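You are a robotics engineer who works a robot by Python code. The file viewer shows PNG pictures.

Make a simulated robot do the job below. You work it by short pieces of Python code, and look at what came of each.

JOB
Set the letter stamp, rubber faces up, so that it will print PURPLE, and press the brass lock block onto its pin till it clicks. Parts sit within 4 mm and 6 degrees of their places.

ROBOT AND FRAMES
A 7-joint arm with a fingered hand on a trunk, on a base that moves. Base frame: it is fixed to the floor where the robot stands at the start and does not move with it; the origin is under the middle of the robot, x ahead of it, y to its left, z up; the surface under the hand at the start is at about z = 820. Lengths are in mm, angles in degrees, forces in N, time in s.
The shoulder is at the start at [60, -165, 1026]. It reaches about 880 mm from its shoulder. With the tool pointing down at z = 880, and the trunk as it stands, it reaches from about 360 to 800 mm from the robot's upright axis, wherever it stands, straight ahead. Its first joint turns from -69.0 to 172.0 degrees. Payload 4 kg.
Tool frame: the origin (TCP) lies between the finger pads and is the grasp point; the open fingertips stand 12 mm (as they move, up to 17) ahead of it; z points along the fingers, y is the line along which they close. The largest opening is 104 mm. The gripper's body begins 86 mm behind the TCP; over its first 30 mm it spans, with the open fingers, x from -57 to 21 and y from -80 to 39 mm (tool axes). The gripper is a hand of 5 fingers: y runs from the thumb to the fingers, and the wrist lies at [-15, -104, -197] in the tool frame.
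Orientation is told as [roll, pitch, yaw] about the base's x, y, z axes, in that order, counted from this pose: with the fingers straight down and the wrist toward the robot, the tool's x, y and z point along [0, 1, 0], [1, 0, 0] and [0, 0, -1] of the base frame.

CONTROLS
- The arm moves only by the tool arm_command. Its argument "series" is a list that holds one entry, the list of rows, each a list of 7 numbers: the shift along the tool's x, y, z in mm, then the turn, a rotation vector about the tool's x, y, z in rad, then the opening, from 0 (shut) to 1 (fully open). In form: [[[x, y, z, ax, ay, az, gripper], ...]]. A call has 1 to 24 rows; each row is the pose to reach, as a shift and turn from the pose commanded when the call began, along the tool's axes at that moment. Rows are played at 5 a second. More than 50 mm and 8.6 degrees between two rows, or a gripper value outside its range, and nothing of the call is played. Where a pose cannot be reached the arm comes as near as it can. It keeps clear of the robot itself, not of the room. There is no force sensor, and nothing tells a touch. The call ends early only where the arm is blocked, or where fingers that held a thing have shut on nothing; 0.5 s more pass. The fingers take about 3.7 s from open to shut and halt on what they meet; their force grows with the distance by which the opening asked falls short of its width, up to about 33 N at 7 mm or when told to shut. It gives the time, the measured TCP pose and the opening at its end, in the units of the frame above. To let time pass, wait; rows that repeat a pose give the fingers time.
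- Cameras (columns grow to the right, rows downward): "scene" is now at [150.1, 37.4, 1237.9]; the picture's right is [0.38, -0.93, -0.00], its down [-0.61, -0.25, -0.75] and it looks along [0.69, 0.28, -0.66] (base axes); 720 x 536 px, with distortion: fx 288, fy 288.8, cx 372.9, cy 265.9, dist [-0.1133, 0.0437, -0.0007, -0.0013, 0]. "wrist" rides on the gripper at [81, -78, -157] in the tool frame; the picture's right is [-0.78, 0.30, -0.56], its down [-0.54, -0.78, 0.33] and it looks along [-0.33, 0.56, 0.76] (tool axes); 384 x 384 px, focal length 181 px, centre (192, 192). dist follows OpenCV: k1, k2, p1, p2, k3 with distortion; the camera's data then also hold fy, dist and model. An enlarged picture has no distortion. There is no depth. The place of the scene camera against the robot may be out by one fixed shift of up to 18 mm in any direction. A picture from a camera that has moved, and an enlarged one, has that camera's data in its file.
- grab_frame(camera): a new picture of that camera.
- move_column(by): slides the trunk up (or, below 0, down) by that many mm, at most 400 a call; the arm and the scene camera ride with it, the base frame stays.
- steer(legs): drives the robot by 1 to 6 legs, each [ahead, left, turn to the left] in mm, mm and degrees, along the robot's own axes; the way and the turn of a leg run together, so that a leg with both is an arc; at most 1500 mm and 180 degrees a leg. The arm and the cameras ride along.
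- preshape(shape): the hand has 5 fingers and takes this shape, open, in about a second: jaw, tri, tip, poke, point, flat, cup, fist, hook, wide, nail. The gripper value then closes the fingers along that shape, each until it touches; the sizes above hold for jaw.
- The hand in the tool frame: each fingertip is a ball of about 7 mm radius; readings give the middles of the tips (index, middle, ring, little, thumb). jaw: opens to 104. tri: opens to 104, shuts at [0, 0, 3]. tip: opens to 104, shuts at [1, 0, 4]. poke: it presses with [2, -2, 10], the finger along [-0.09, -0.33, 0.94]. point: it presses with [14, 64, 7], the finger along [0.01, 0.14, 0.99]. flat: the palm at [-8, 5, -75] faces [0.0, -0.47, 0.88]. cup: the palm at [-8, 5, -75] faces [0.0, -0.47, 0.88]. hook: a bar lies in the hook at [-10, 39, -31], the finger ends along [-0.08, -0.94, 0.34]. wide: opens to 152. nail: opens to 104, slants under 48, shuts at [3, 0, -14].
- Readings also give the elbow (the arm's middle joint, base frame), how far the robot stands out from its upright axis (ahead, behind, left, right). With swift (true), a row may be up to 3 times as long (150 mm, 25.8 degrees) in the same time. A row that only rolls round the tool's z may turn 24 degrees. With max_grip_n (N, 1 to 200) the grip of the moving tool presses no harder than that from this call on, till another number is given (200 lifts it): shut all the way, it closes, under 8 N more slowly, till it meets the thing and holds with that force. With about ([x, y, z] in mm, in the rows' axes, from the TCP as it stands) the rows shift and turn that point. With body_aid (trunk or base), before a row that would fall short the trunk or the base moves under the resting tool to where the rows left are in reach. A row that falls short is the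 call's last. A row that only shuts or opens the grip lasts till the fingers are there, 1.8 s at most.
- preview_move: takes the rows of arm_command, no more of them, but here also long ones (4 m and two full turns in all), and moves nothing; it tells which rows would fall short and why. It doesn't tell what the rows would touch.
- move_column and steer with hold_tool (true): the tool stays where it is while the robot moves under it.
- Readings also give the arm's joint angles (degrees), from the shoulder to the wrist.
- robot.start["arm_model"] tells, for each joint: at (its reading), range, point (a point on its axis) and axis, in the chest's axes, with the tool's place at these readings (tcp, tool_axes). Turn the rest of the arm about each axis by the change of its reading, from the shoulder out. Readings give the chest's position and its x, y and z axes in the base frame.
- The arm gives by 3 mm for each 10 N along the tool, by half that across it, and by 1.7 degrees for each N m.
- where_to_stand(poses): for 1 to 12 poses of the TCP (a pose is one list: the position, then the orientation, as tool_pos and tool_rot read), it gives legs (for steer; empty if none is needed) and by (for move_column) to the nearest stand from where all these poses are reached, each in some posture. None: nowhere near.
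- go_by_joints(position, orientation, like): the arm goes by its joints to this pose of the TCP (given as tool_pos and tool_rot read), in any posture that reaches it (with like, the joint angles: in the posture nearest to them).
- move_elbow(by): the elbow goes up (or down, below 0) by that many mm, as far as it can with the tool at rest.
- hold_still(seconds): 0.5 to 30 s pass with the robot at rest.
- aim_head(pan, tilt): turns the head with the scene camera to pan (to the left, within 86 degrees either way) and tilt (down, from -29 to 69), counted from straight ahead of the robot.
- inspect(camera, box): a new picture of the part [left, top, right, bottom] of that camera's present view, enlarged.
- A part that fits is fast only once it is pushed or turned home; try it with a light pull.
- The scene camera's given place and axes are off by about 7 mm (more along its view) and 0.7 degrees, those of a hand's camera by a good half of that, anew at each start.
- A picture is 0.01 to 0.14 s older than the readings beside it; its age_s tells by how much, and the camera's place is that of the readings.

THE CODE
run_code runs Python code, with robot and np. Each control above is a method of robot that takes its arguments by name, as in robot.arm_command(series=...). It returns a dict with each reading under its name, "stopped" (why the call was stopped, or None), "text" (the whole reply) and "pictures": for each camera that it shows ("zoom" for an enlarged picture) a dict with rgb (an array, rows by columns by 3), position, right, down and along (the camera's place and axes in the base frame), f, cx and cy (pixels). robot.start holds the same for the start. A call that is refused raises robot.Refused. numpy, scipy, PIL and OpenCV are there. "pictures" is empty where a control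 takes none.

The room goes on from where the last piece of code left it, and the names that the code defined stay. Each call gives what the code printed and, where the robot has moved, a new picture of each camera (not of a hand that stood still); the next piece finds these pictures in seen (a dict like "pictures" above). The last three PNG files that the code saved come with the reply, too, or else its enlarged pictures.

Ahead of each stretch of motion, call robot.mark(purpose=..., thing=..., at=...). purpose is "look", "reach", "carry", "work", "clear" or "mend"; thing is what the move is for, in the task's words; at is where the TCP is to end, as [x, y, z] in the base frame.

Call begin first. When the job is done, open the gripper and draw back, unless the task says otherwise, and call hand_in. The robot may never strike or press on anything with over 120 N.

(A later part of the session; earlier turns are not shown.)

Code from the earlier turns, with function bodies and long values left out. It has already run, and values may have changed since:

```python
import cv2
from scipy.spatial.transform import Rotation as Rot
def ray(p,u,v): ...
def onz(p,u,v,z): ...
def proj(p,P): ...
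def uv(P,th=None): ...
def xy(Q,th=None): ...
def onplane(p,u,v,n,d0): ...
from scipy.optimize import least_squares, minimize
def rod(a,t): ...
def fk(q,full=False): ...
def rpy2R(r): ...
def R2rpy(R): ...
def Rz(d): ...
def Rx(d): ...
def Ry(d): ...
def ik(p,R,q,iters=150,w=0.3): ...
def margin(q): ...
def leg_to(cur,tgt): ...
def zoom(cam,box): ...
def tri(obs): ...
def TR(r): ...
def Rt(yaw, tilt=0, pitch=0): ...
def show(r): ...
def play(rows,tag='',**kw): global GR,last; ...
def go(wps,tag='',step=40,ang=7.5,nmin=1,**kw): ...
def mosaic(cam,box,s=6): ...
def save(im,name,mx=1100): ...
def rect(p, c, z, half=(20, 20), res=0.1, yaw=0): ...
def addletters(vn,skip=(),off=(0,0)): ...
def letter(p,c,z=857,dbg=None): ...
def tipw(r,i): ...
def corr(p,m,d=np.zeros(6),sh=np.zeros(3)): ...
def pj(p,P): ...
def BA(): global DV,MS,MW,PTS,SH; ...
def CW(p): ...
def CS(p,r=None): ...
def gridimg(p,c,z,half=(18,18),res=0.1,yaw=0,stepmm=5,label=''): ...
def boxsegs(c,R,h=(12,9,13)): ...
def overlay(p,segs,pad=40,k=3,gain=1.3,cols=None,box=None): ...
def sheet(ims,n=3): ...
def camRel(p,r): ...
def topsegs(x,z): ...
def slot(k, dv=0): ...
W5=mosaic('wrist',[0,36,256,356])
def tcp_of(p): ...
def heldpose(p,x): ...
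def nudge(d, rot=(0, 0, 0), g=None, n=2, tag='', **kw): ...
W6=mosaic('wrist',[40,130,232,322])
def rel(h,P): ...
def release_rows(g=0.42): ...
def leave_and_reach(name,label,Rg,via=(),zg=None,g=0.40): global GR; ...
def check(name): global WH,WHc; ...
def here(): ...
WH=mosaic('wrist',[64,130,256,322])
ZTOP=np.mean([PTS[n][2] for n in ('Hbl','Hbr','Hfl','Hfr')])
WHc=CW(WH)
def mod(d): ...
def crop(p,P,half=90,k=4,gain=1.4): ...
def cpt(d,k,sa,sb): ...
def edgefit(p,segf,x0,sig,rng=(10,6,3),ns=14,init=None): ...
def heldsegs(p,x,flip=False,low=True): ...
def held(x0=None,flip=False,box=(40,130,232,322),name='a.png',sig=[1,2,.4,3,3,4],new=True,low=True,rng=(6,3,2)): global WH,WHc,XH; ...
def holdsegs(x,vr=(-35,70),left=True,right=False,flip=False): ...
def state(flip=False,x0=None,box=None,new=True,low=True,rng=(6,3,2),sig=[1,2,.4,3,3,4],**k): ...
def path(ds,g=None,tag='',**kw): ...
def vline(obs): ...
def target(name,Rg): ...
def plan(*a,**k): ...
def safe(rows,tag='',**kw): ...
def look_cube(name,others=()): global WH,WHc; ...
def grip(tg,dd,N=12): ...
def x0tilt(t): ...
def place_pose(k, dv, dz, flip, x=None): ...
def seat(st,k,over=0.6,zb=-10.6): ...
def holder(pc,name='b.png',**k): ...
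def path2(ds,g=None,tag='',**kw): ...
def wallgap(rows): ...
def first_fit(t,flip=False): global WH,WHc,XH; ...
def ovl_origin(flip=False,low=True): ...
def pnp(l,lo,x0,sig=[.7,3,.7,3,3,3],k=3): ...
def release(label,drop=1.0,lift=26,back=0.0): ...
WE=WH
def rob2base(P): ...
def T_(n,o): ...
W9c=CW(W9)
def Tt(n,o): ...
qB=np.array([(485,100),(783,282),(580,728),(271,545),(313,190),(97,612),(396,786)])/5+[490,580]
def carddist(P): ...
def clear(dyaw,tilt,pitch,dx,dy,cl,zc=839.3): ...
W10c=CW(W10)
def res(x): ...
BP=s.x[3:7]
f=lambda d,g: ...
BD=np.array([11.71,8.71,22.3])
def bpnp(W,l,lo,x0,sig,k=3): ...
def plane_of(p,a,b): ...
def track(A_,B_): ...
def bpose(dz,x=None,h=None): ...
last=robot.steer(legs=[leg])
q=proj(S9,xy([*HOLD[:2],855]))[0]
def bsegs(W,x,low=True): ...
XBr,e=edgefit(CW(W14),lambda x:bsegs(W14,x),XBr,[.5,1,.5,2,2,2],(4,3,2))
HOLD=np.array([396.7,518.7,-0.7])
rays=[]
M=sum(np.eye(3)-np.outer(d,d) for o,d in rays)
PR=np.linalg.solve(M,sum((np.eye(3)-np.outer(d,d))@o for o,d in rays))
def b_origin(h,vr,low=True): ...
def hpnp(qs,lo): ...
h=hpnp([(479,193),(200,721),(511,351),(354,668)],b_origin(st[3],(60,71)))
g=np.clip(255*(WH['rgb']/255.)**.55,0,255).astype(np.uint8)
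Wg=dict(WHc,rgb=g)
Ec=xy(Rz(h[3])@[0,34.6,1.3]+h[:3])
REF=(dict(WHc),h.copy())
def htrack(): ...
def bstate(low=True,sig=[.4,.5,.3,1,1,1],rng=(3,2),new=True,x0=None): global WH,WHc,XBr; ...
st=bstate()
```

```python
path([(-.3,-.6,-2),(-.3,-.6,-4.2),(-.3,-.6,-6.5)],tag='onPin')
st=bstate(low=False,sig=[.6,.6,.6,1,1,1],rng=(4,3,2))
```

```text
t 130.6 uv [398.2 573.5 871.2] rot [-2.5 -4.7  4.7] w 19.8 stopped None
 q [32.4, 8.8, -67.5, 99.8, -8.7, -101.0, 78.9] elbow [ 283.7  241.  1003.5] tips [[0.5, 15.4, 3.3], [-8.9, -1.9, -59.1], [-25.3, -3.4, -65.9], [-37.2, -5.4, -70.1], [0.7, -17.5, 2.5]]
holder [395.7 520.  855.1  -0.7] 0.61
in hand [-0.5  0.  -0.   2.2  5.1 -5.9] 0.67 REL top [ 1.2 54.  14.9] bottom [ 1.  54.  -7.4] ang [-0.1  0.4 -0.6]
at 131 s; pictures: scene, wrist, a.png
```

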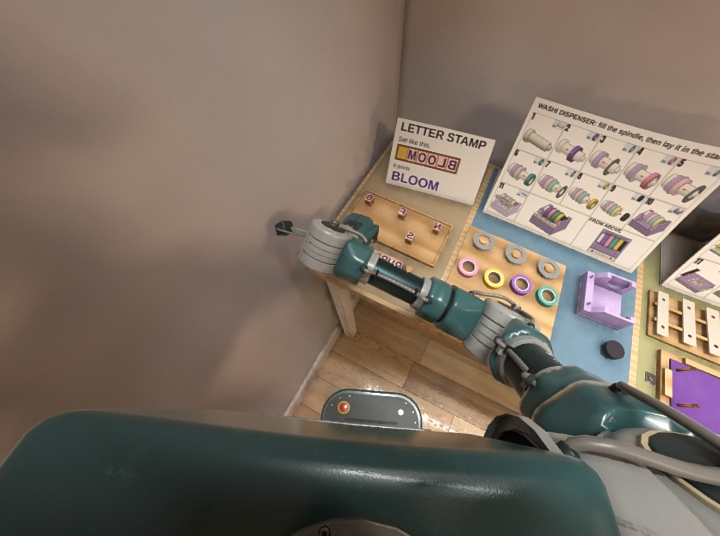

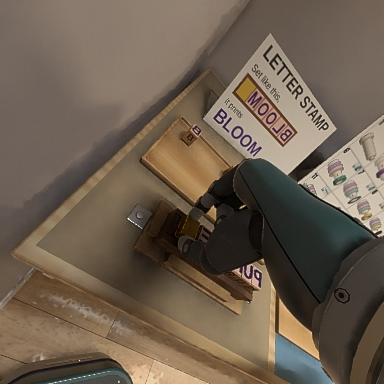

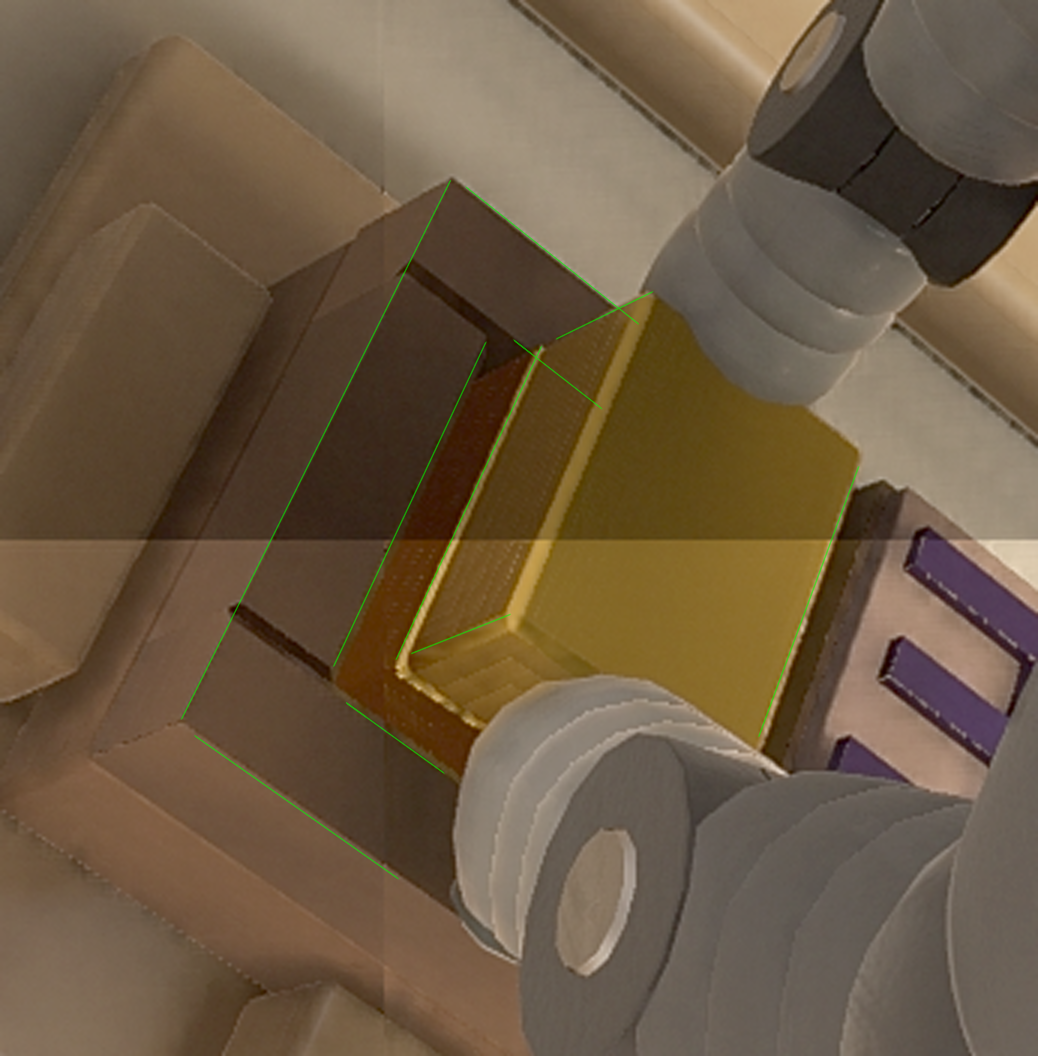

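```python
XBr=np.array([-0.85,0.2,-0.55,2.2,4.8,-5.5])
robot.mark(purpose='work',thing='brass lock block',at=(np.array(last['tool_pos'])-[0,0,4.5]).tolist())
path([(-.2,.2,-2.5),(-.3,.2,-5),(-.3,.2,-7),(-.3,.2,-9)],tag='press',max_grip_n=22)
st=bstate(low=False,sig=[1,1,1.5,2,2,2],rng=(5,3,2))
SZ=zoom('scene',[q[0]-44,q[1]-33,q[0]+44,q[1]+33]);save(SZ['rgb'],'b.png')
```

```text
t 131.6 uv [397.4 575.1 867.5] rot [-2.2 -4.9  4.8] w 19.1 stopped None
 q [32.1, 8.7, -67.5, 99.3, -9.1, -100.2, 79.1] elbow [ 282.5  241.  1001.8] tips [[0.5, 15.4, 3.3], [-8.9, -1.9, -59.1], [-25.3, -3.4, -65.9], [-37.2, -5.4, -70.1], [0.9, -17.5, 2.0]]
holder [394.6 520.4 855.1  -0.7] 0.58
in hand [-0.  -0.4  0.5  1.4  4.7 -5.6] 0.59 REL top [ 1.4 55.4 12.6] bottom [ 1.5 55.2 -9.7] ang [-0.7 -0.2 -0.1]
at 132 s; pictures: scene, wrist, a.png, b.png
```

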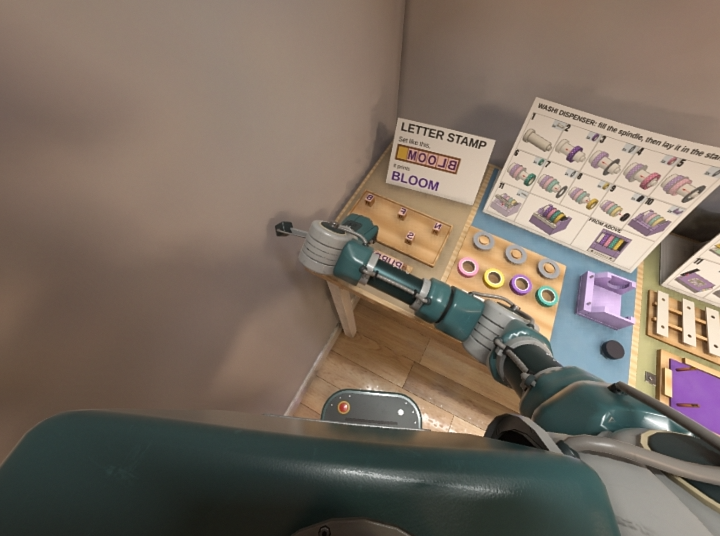

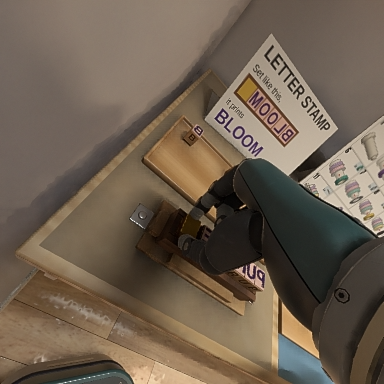

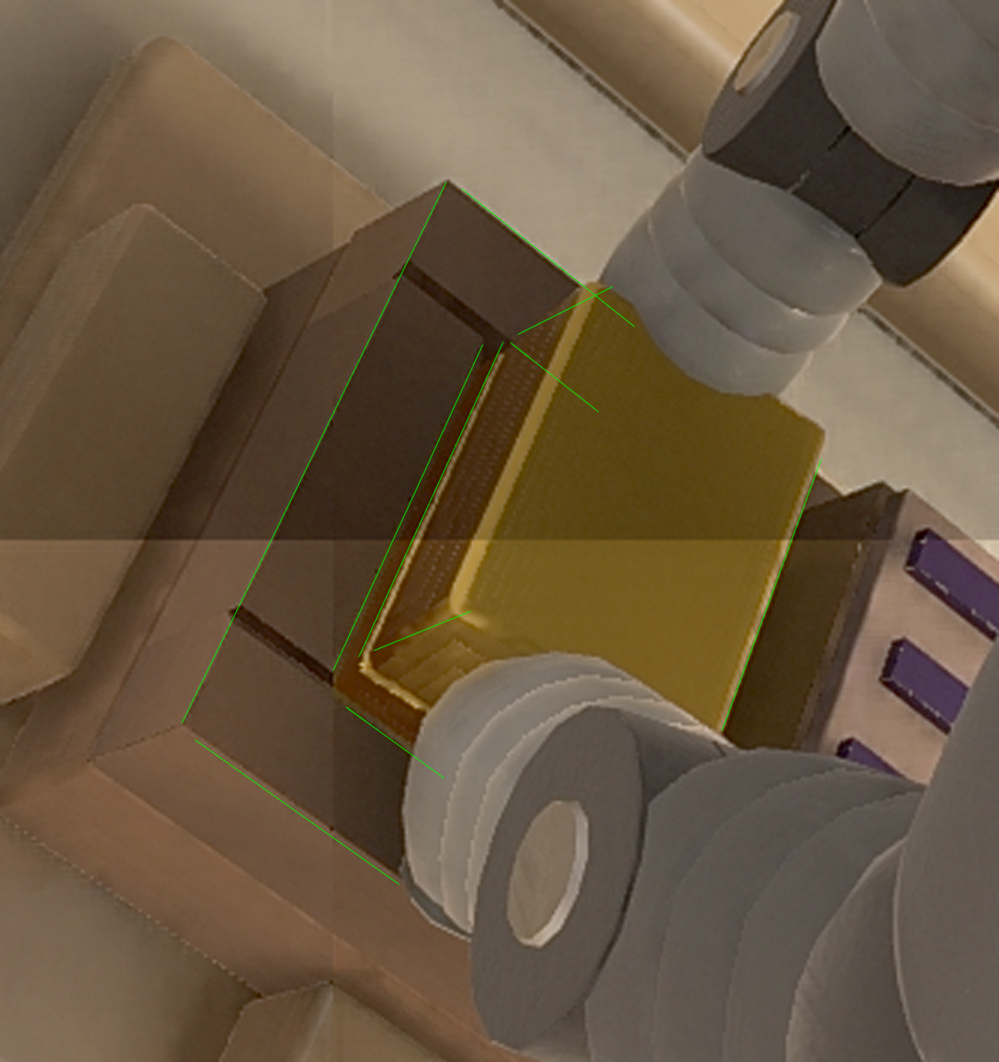

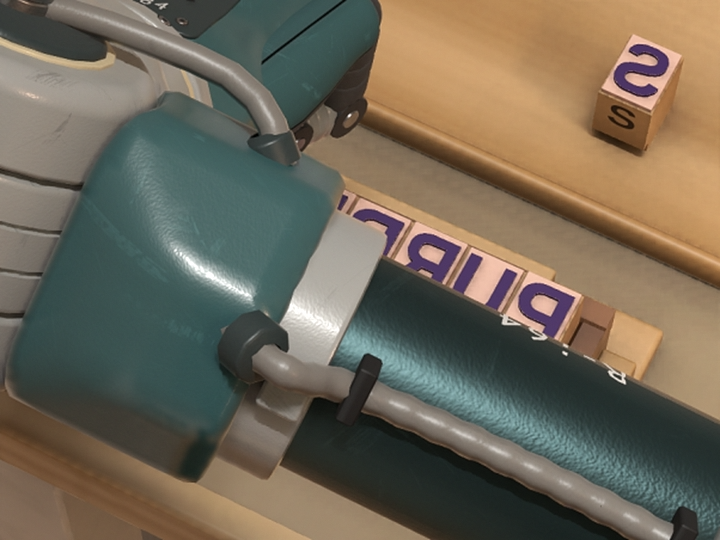

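```python
def bdepth(l,h,lo):
    M=np.array([a[:3] for a in l],float);q_=np.array([a[3:] for a in l],float)/3+lo
    f=lambda x:np.r_[(pj(WHc,xy((M@Rz(x[3]).T+x[:3])@Rz(h[3]).T+h[:3]))-q_).ravel(),x[0]/.15,(x[1]-54.9)/.15]
    s=least_squares(f,[0,54.9,12,0]);print('block top rel',np.round(s.x,2).tolist(),np.abs(s.fun).max())
a,b=BD[0]-.1,BD[1]-.1
bdepth([(a,b,-.1,591,281),(a,-b,-.1,827,429),(-a,b,-.1,455,609),(-a,b,-12.6,364,664)],st[3],b_origin(st[3],(56,71),False))
# floor depth from the earlier close views
for W,vr in [(W6,(-35,70)),(W5,(-35,70))]:
    Wc=CW(W);hh=holder(Wc,None,vr=vr)
    x,e=edgefit(Wc,lambda x:xy(np.array([[(12.3,10,x[0]),(12.3,60,x[0])]])@Rz(hh[3]).T+hh[:3]),[-11.2],[3],(5,3));print('floor',x,e)
```

```text
block top rel [0.82, 56.04, 12.66, 2.2] 7.608204385101706
holder [395.55, 517.4, 854.64, -0.76] 0.64
floor [-11.] 0.005230983048990467
holder [396.6, 519.46, 854.77, -0.67] 0.62
floor [-11.] 0.006096487933669114
at 132 s; pictures: none, as the robot has not moved
```

```python
LO=b_origin(st[3],(56,71),False)+[40,40]
def clean(name='a.png',k=5):
    g=np.clip(255*(WH['rgb'][LO[1]:LO[1]+250,LO[0]:LO[0]+290]/255.)**.6*1.2,0,255).astype(np.uint8);save(cv2.resize(g,None,fx=k,fy=k,interpolation=cv2.INTER_CUBIC),name,1500)
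clean();WP1=WH
```

```text
at 132 s; pictures: a.png
```

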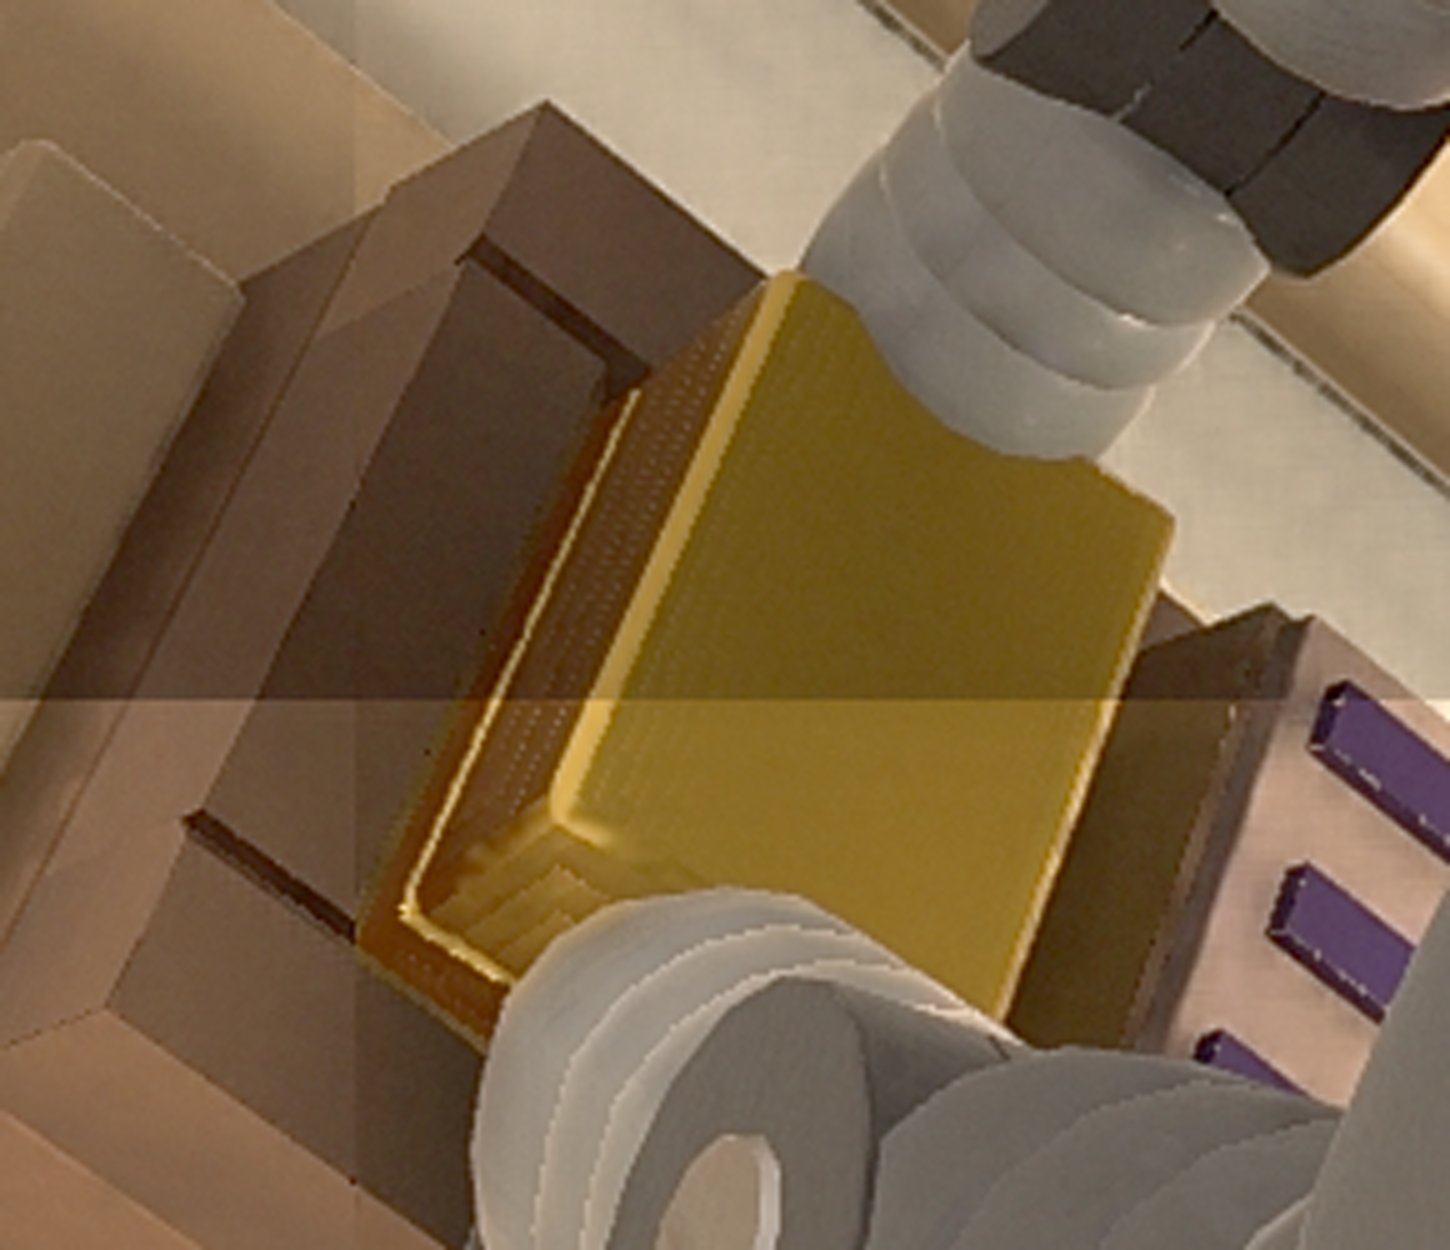

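```python
def fullfit(bl,ho,k=5):
    Mb=np.array([a[:3] for a in bl],float);qb=np.array([a[3:] for a in bl],float)/k+LO
    Mh=np.array([a[:3] for a in ho],float);qh=np.array([a[3:] for a in ho],float)/k+LO;h0=np.array([*HOLD[:2],ZTOP,HOLD[2]])
    def f(x):
        h=x[6:];W=lambda M:pj(WHc,xy(M@Rz(h[3]).T+h[:3]))
        return np.r_[(W(Mb@Rot.from_rotvec(np.radians(x[3:6])).as_matrix().T+x[:3])-qb).ravel()/.7,(W(Mh)-qh).ravel()/.5,(h-h0)/[3,3,1,.3]]
    s=least_squares(f,np.r_[0,54.9,12,0,0,0,h0]);x=s.x;print('top',x[:3],'rot',x[3:6],'bottom',x[:3]+Rot.from_rotvec(np.radians(x[3:6])).apply([0,0,-22.3]),'holder',x[6:],np.abs(s.fun).max(),np.sqrt(np.diag(np.linalg.inv(s.jac.T@s.jac))))
fullfit([(a,b,-.1,786,268),(a,-b,-.1,1178,517),(-a,b,-.1,553,817),(-a,b,-12.6,406,914),(a,b,-12.6,640,385)],[(20.35,72.15,0,548,99),(-20.35,72.15,0,105,1008),(12.3,65.2,0,604,362),(13.4,72.15,0,480,234),(-13.4,72.15,0,187,835),(12,43.6,14.1,1268,603)])
# seam depth from the block standing on the table
Rb=Rz(15+BP[3]);P0=xy(BP[:3])+Rb@[-a,b,0]
for Wc,qt,qs,qb in [(W10c,np.array((665,751))/1.5,np.array((615,772))/1.5,np.array((575,788))/1.5),(W9c,qB[3],np.array((177,580))/5+[490,580],qB[5])]:
    print([round(least_squares(lambda z:pj(Wc,P0-[0,0,z[0]])-pj(Wc,P0)-(qq-qt),[10]).x[0],2) for qq in (qs,qb)])
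```

```text
top [ 1.5 56.3 11.7] rot [-9.4 -2.3  0.9] bottom [  2.4  52.6 -10.3] holder [395.  520.3 854.9  -0.6] 2.2362073641841107 [0.5 0.4 0.8 0.5 0.5 0.3 0.2 0.1 0.3 0.1]
[np.float64(12.02), np.float64(22.36)]
[np.float64(12.25), np.float64(23.56)]
at 132 s; pictures: none, as the robot has not moved
```

```python
robot.mark(purpose='mend',thing='brass lock block',at=list(last['tool_pos']))
path([(0,-.2,3),(-.2,-.4,5.5)],tag='unload',max_grip_n=13)
WH=mosaic('wrist',[110,164,238,292]);WHc=CW(WH);clean()
```

```text
t 132.5 uv [396.3 573.1 870.2] rot [-2.4 -4.7  4.7] w 18.8 stopped None
 q [32.0, 8.9, -67.4, 100.1, -9.2, -101.1, 78.9] elbow [ 283.4  241.9 1002. ] tips [[0.9, 15.8, 3.8], [-8.9, -1.9, -59.1], [-25.3, -3.4, -65.9], [-37.2, -5.4, -70.1], [1.1, -17.7, 1.7]]
at 133 s; pictures: scene, wrist, a.png
```

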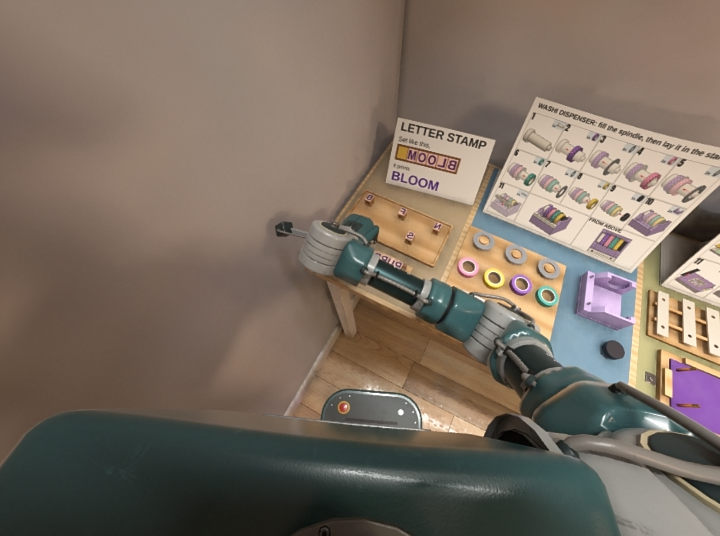

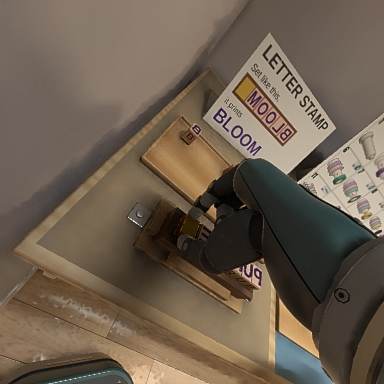

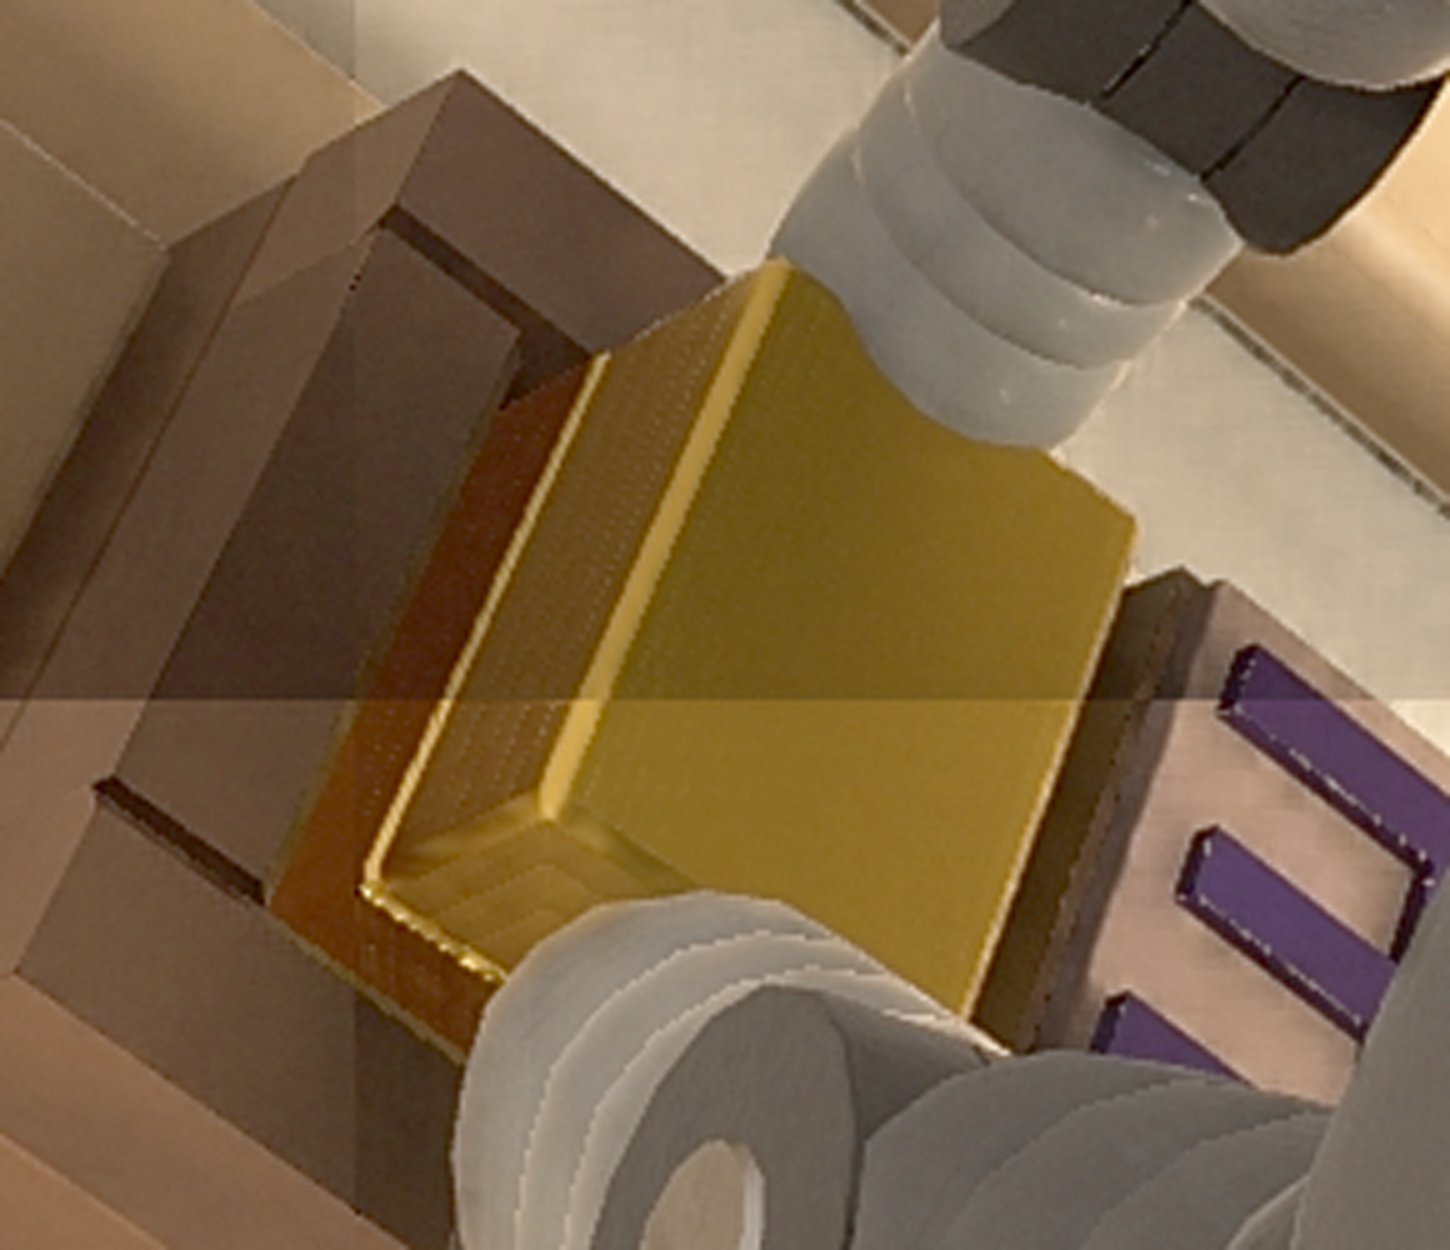

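```python
def FF(bq,hq):
    Mb=[(a,b,-.1),(a,-b,-.1),(-a,b,-.1),(-a,b,-12.1),(a,b,-12.1)];Mh=[(20.35,72.15,0),(-20.35,72.15,0),(12.3,65.2,0),(13.4,72.15,0),(-13.4,72.15,0),(12,43.6,14.1)]
    fullfit([m+q_ for m,q_ in zip(Mb,bq) if q_],[m+q_ for m,q_ in zip(Mh,hq) if q_])
FF([(778,255),(1138,522),(540,812),(367,889),(603,353)],[(462,68),(17,974),(521,329),(394,202),(98,802),(1183,568)])
_W=WHc;WHc=CW(WP1)
FF([(786,268),(1178,517),(553,817),(406,914),(640,385)],[(548,99),(105,1008),(604,362),(480,234),(187,835),(1268,603)])
WHc=_W
```

```text
top [ 0.4 54.7 14.3] rot [-2.9 -1.8  0.9] bottom [ 1.1 53.6 -8. ] holder [395.4 520.7 855.8  -0.3] 2.9813671414849523 [0.5 0.4 0.8 0.5 0.5 0.3 0.2 0.1 0.3 0.1]
top [ 0.7 56.9 13. ] rot [-9.1 -1.4  0.8] bottom [ 1.3 53.4 -9.1] holder [395.  520.3 854.9  -0.6] 2.236192459911763 [0.5 0.4 0.8 0.5 0.5 0.3 0.2 0.1 0.3 0.1]
at 133 s; pictures: none, as the robot has not moved
```

```python
robot.mark(purpose='work',thing='brass lock block',at=(np.array(last['tool_pos'])-[0,0,3.5]).tolist())
path2([(-.2,-.2,0,2.8,.6,-.3),(-.3,-.8,-3,3,.6,-.3),(-.4,-1.6,-6,3,.6,-.3),(-.5,-2.4,-8.5,3,.6,-.3)],tag='press2',max_grip_n=22)
WH=mosaic('wrist',[110,164,238,292]);WHc=CW(WH);clean()
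```

```text
t 133.7 uv [397.7 574.3 867.3] rot [ 0.7 -4.4  4.6] w 17.9 stopped None
 q [30.8, 10.3, -66.3, 101.2, -8.9, -98.0, 80.0] elbow [280.6 230.9 996.9] tips [[0.2, 15.4, 4.2], [-8.9, -1.9, -59.1], [-25.3, -3.4, -65.9], [-37.2, -5.4, -70.1], [0.9, -16.7, 2.7]]
at 134 s; pictures: scene, wrist, a.png
```

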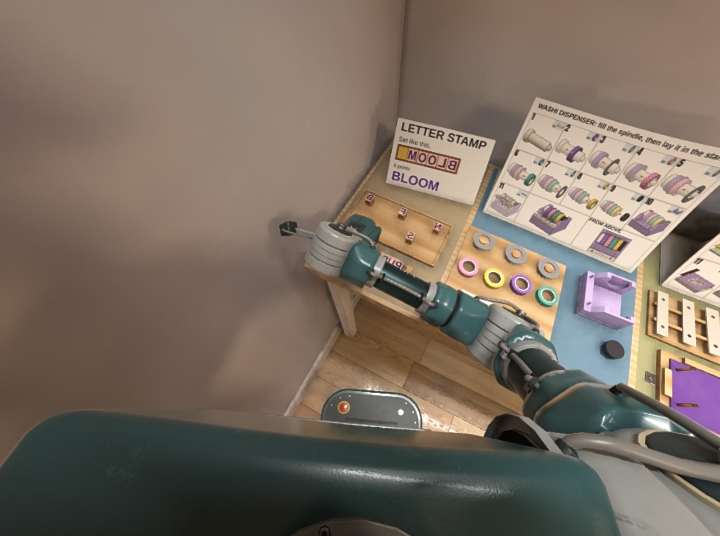

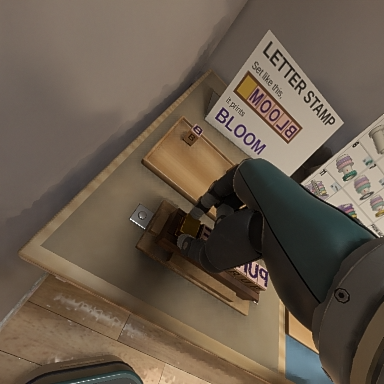

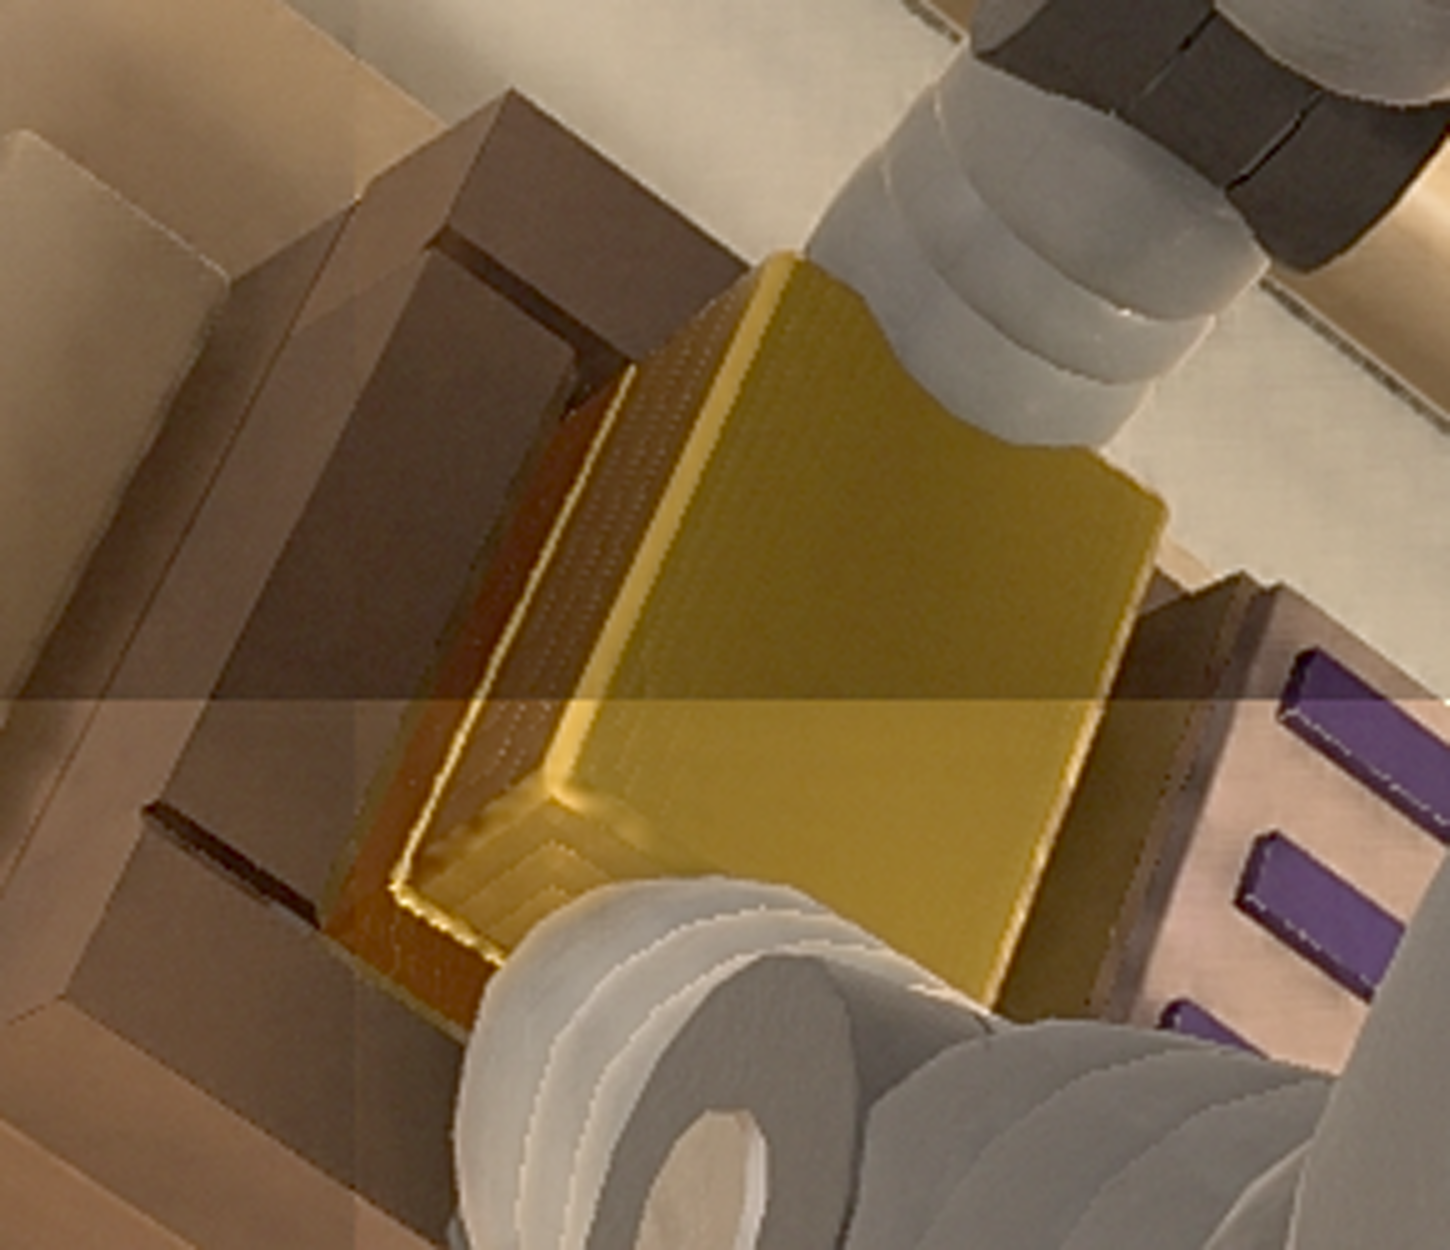

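```python
FF([(787,249),(1171,504),(550,797),(397,890),(636,360)],[(513,88),(65,996),(574,350),(445,225),(147,822),(1244,572)])
print(last['text'])
```

```text
top [ 1.  55.6 13.3] rot [-4.7 -1.3  0.6] bottom [ 1.6 53.8 -8.9] holder [395.9 520.  855.8  -0.5] 3.571399823201091 [0.5 0.4 0.9 0.5 0.5 0.3 0.2 0.1 0.3 0.1]
t: 133.7
tool_pos: [235.5, 657.7, 867.3]
tool_rot: [0.7, -4.4, 19.6]
grip_width: 17.9
shape: tip
fingertips: [[0.2, 15.4, 4.2], [-8.9, -1.9, -59.1], [-25.3, -3.4, -65.9], [-37.2, -5.4, -70.1], [0.9, -16.7, 2.7]]
joint angles: [30.8, 10.3, -66.3, 101.2, -8.9, -98.0, 80.0]
elbow: [211.3, 295.7, 996.9]
joints allow a turn about the tool's z of: [40.0, -260.0]
trunk travel left (down, up): [-780.0, 130.0]
robot x, y, heading: [-104.3, 319.9, 37.1]
stands out: [516.0, 240.0, 240.0, 272.0]
chest position: [-103.5, 317.4, 1285.9]
chest axes: [[0.7997, 0.6004, -0.0009], [-0.6004, 0.7997, 0.0005], [0.0011, 0.0001, 1.0]]
head pan, tilt: [5.1, 62.1]
at 134 s; pictures: none, as the robot has not moved
```

```python
path([(-.1,-.9,-1),(-.3,-2,-3),(-.5,-3.1,-5.5)],tag='press3',max_grip_n=32)
WH=mosaic('wrist',[110,164,238,292]);WHc=CW(WH);clean()
```

```text
t 134.7 uv [394.6 571.6 865.2] rot [ 0.8 -4.5  4.8] w 18.5 stopped None
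 q [30.5, 10.5, -66.4, 101.3, -9.1, -97.5, 80.2] elbow [278.2 230.  997.5] tips [[0.7, 18.8, 3.4], [-8.9, -1.9, -59.1], [-25.3, -3.4, -65.9], [-37.2, -5.4, -70.1], [2.2, -13.9, 0.9]]
at 135 s; pictures: scene, wrist, a.png
```

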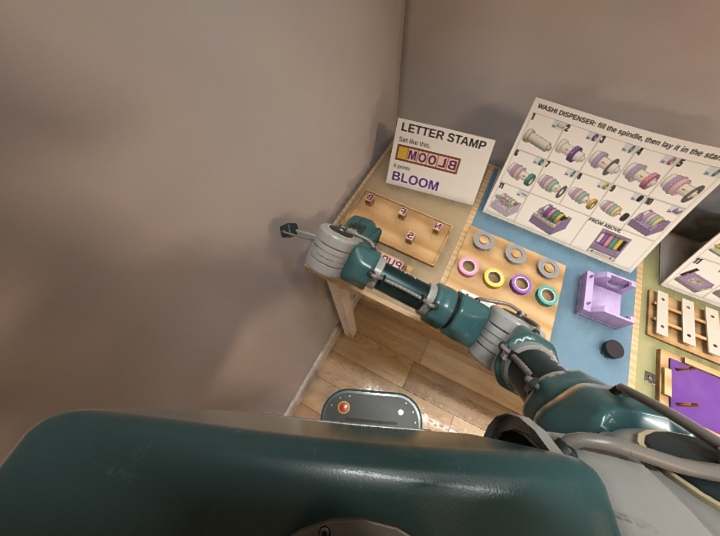

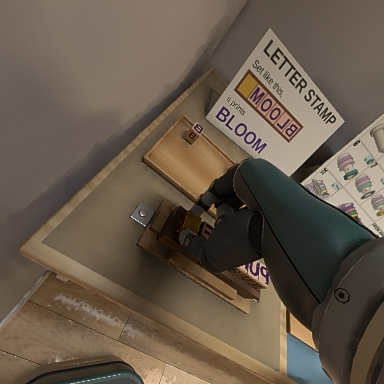

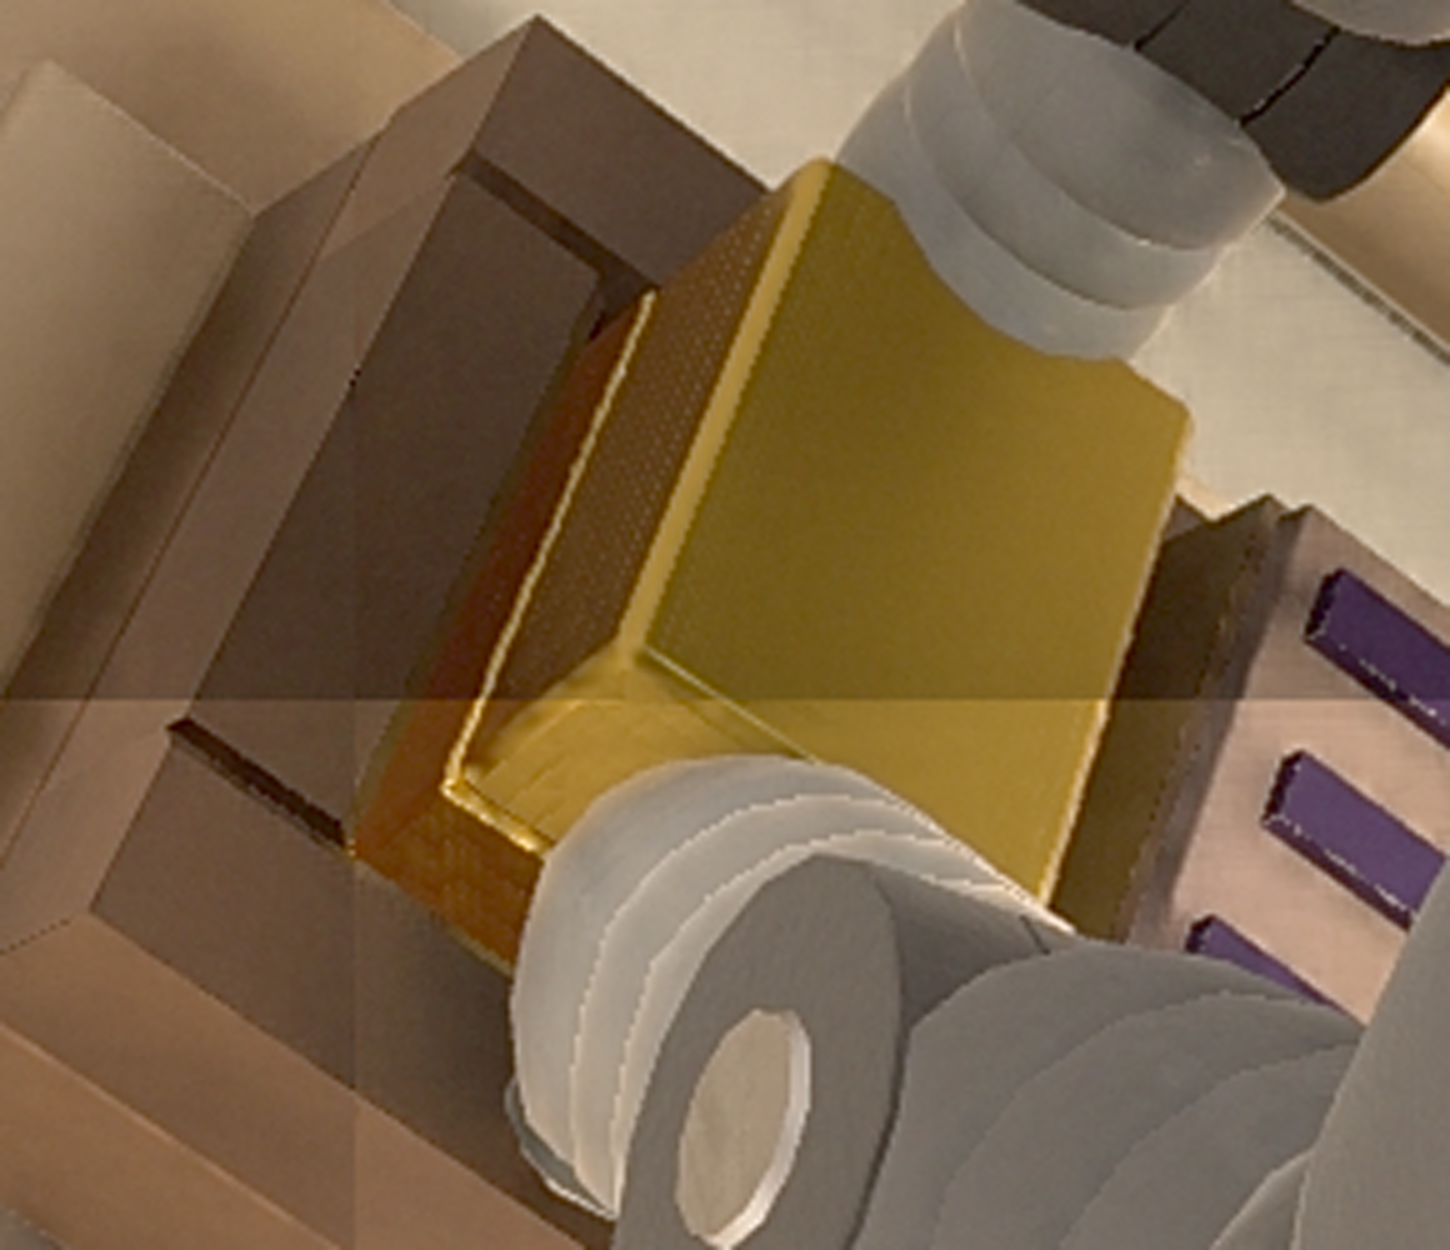

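```python
FF([(821,155),(1191,412),(626,645),(447,790),(657,287)],[(538,14),(91,912),(600,272),(470,149),(172,738),(1269,493)])
```

```text
top [ 3.1 55.1 12.9] rot [-3.7  5.8 -0.4] bottom [ 0.9 53.7 -9.3] holder [395.8 519.1 855.9  -0.4] 3.051936830738896 [0.6 0.4 0.9 0.5 0.5 0.3 0.2 0.1 0.3 0.1]
at 135 s; pictures: none, as the robot has not moved
```

```python
robot.mark(purpose='mend',thing='brass lock block',at=(np.array(last['tool_pos'])+[0,0,7]).tolist())
path([(.3,2.2,5),(.6,4.5,10),(.7,5.6,14),(.7,6.0,15.8)],tag='unload2',max_grip_n=13)
WH=mosaic('wrist',[110,164,238,292]);WHc=CW(WH);LO=LO-[12,6];clean()
```

```text
t 136.4 uv [396.7 575.2 871.3] rot [ 0.2 -4.2  4.2] w 17.6 stopped None
 q [31.5, 9.7, -66.8, 101.2, -8.5, -99.4, 80.3] elbow [ 282.6  235.5 1002.3] tips [[0.3, 17.3, 5.5], [-8.9, -1.9, -59.1], [-25.3, -3.4, -65.9], [-37.2, -5.4, -70.1], [0.1, -16.9, 1.9]]
at 136 s; pictures: scene, wrist, a.png
```

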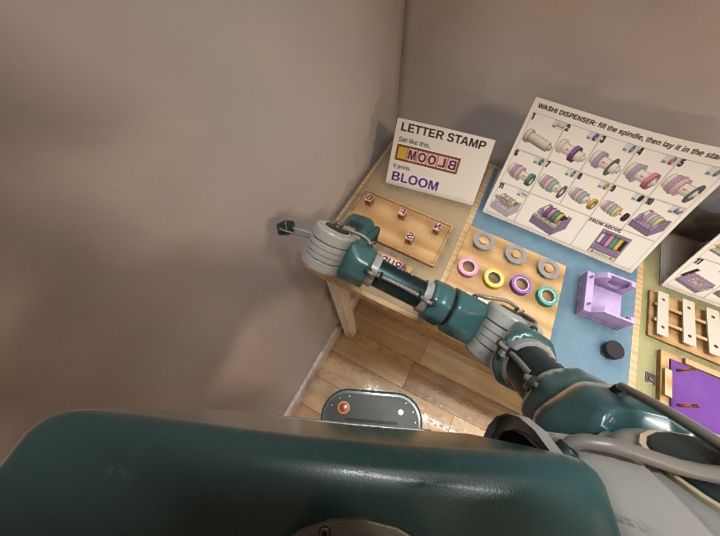

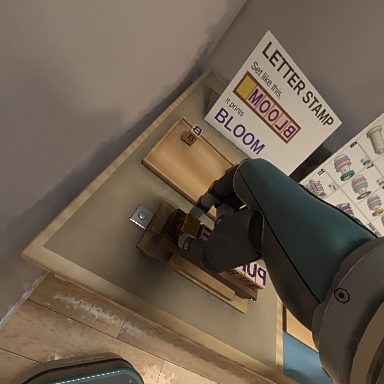

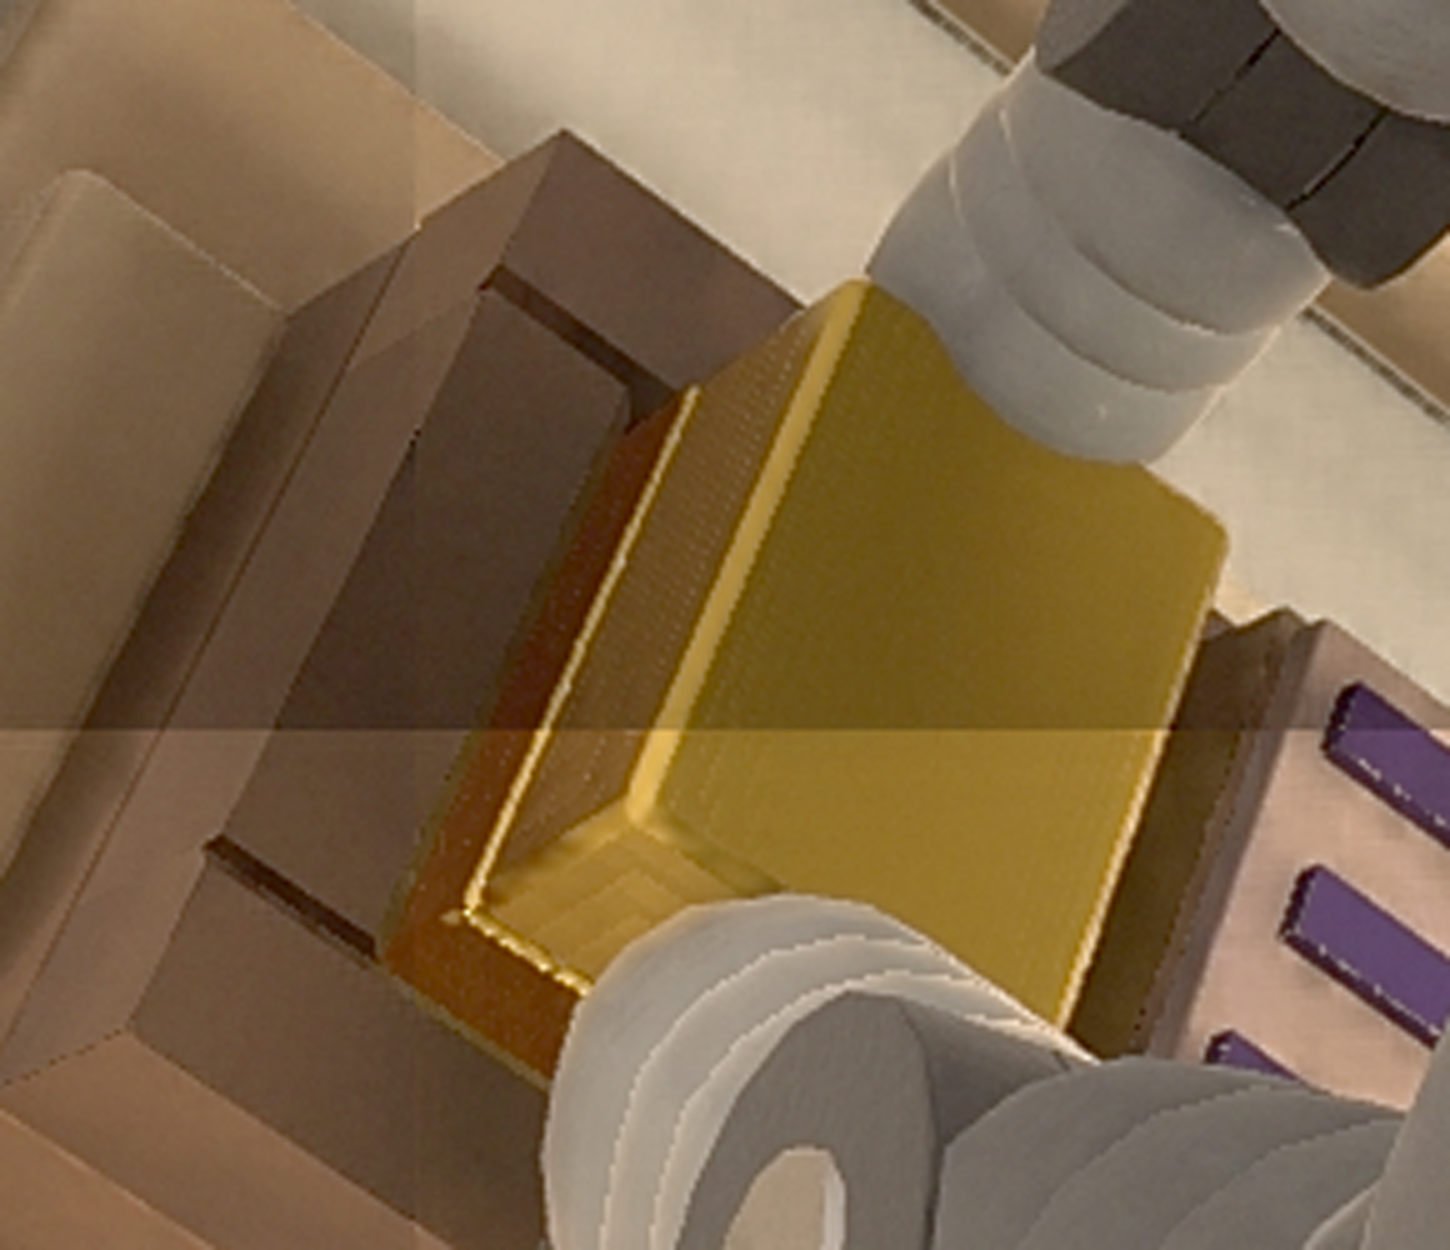

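```python
FF([(856,277),(1231,529),(627,817),(467,916),(699,383)],[(563,128),(131,1029),(627,388),(500,264),(208,858),(1283,607)])
rays=[]
for W,vr,q0 in [(W6,(-35,70),(321.5,381)),(W5,(-35,70),np.array((371,653))*1920/1300)]:
    Wc=CW(W);hh=holder(Wc,None,vr=vr);o,d=ray(Wc,*q0);rays.append((rel(hh,uv(o)),Rz(-hh[3])@uv(d)))
Wc=CW(WE);hE=holder(Wc,None,vr=(50,71));im,lo=crop(Wc,xy(Rz(hE[3])@[-4,50,-7]+hE[:3]),80,7,2.0);save(im,'a.png',1200)
for o,d in rays: print([ (o+d*(z-o[2])/d[2]) for z in (-6.5,-7.5)])
```

```text
top [ 0.5 56.2 15.6] rot [-4.2 -0.4  0.4] bottom [ 0.7 54.5 -6.6] holder [397.1 519.9 854.2  -0.4] 2.5878030309891074 [0.5 0.4 0.9 0.5 0.5 0.3 0.2 0.1 0.3 0.1]
holder [395.55, 517.4, 854.64, -0.76] 0.64
holder [396.6, 519.46, 854.77, -0.67] 0.62
holder [396.84, 519.02, 855.4, -0.71] 0.34
[array([-9.5, 46.9, -6.5]), array([-9.1, 47. , -7.5])]
[array([-9.7, 45.3, -6.5]), array([-9.3, 45.4, -7.5])]
at 136 s; pictures: a.png
```

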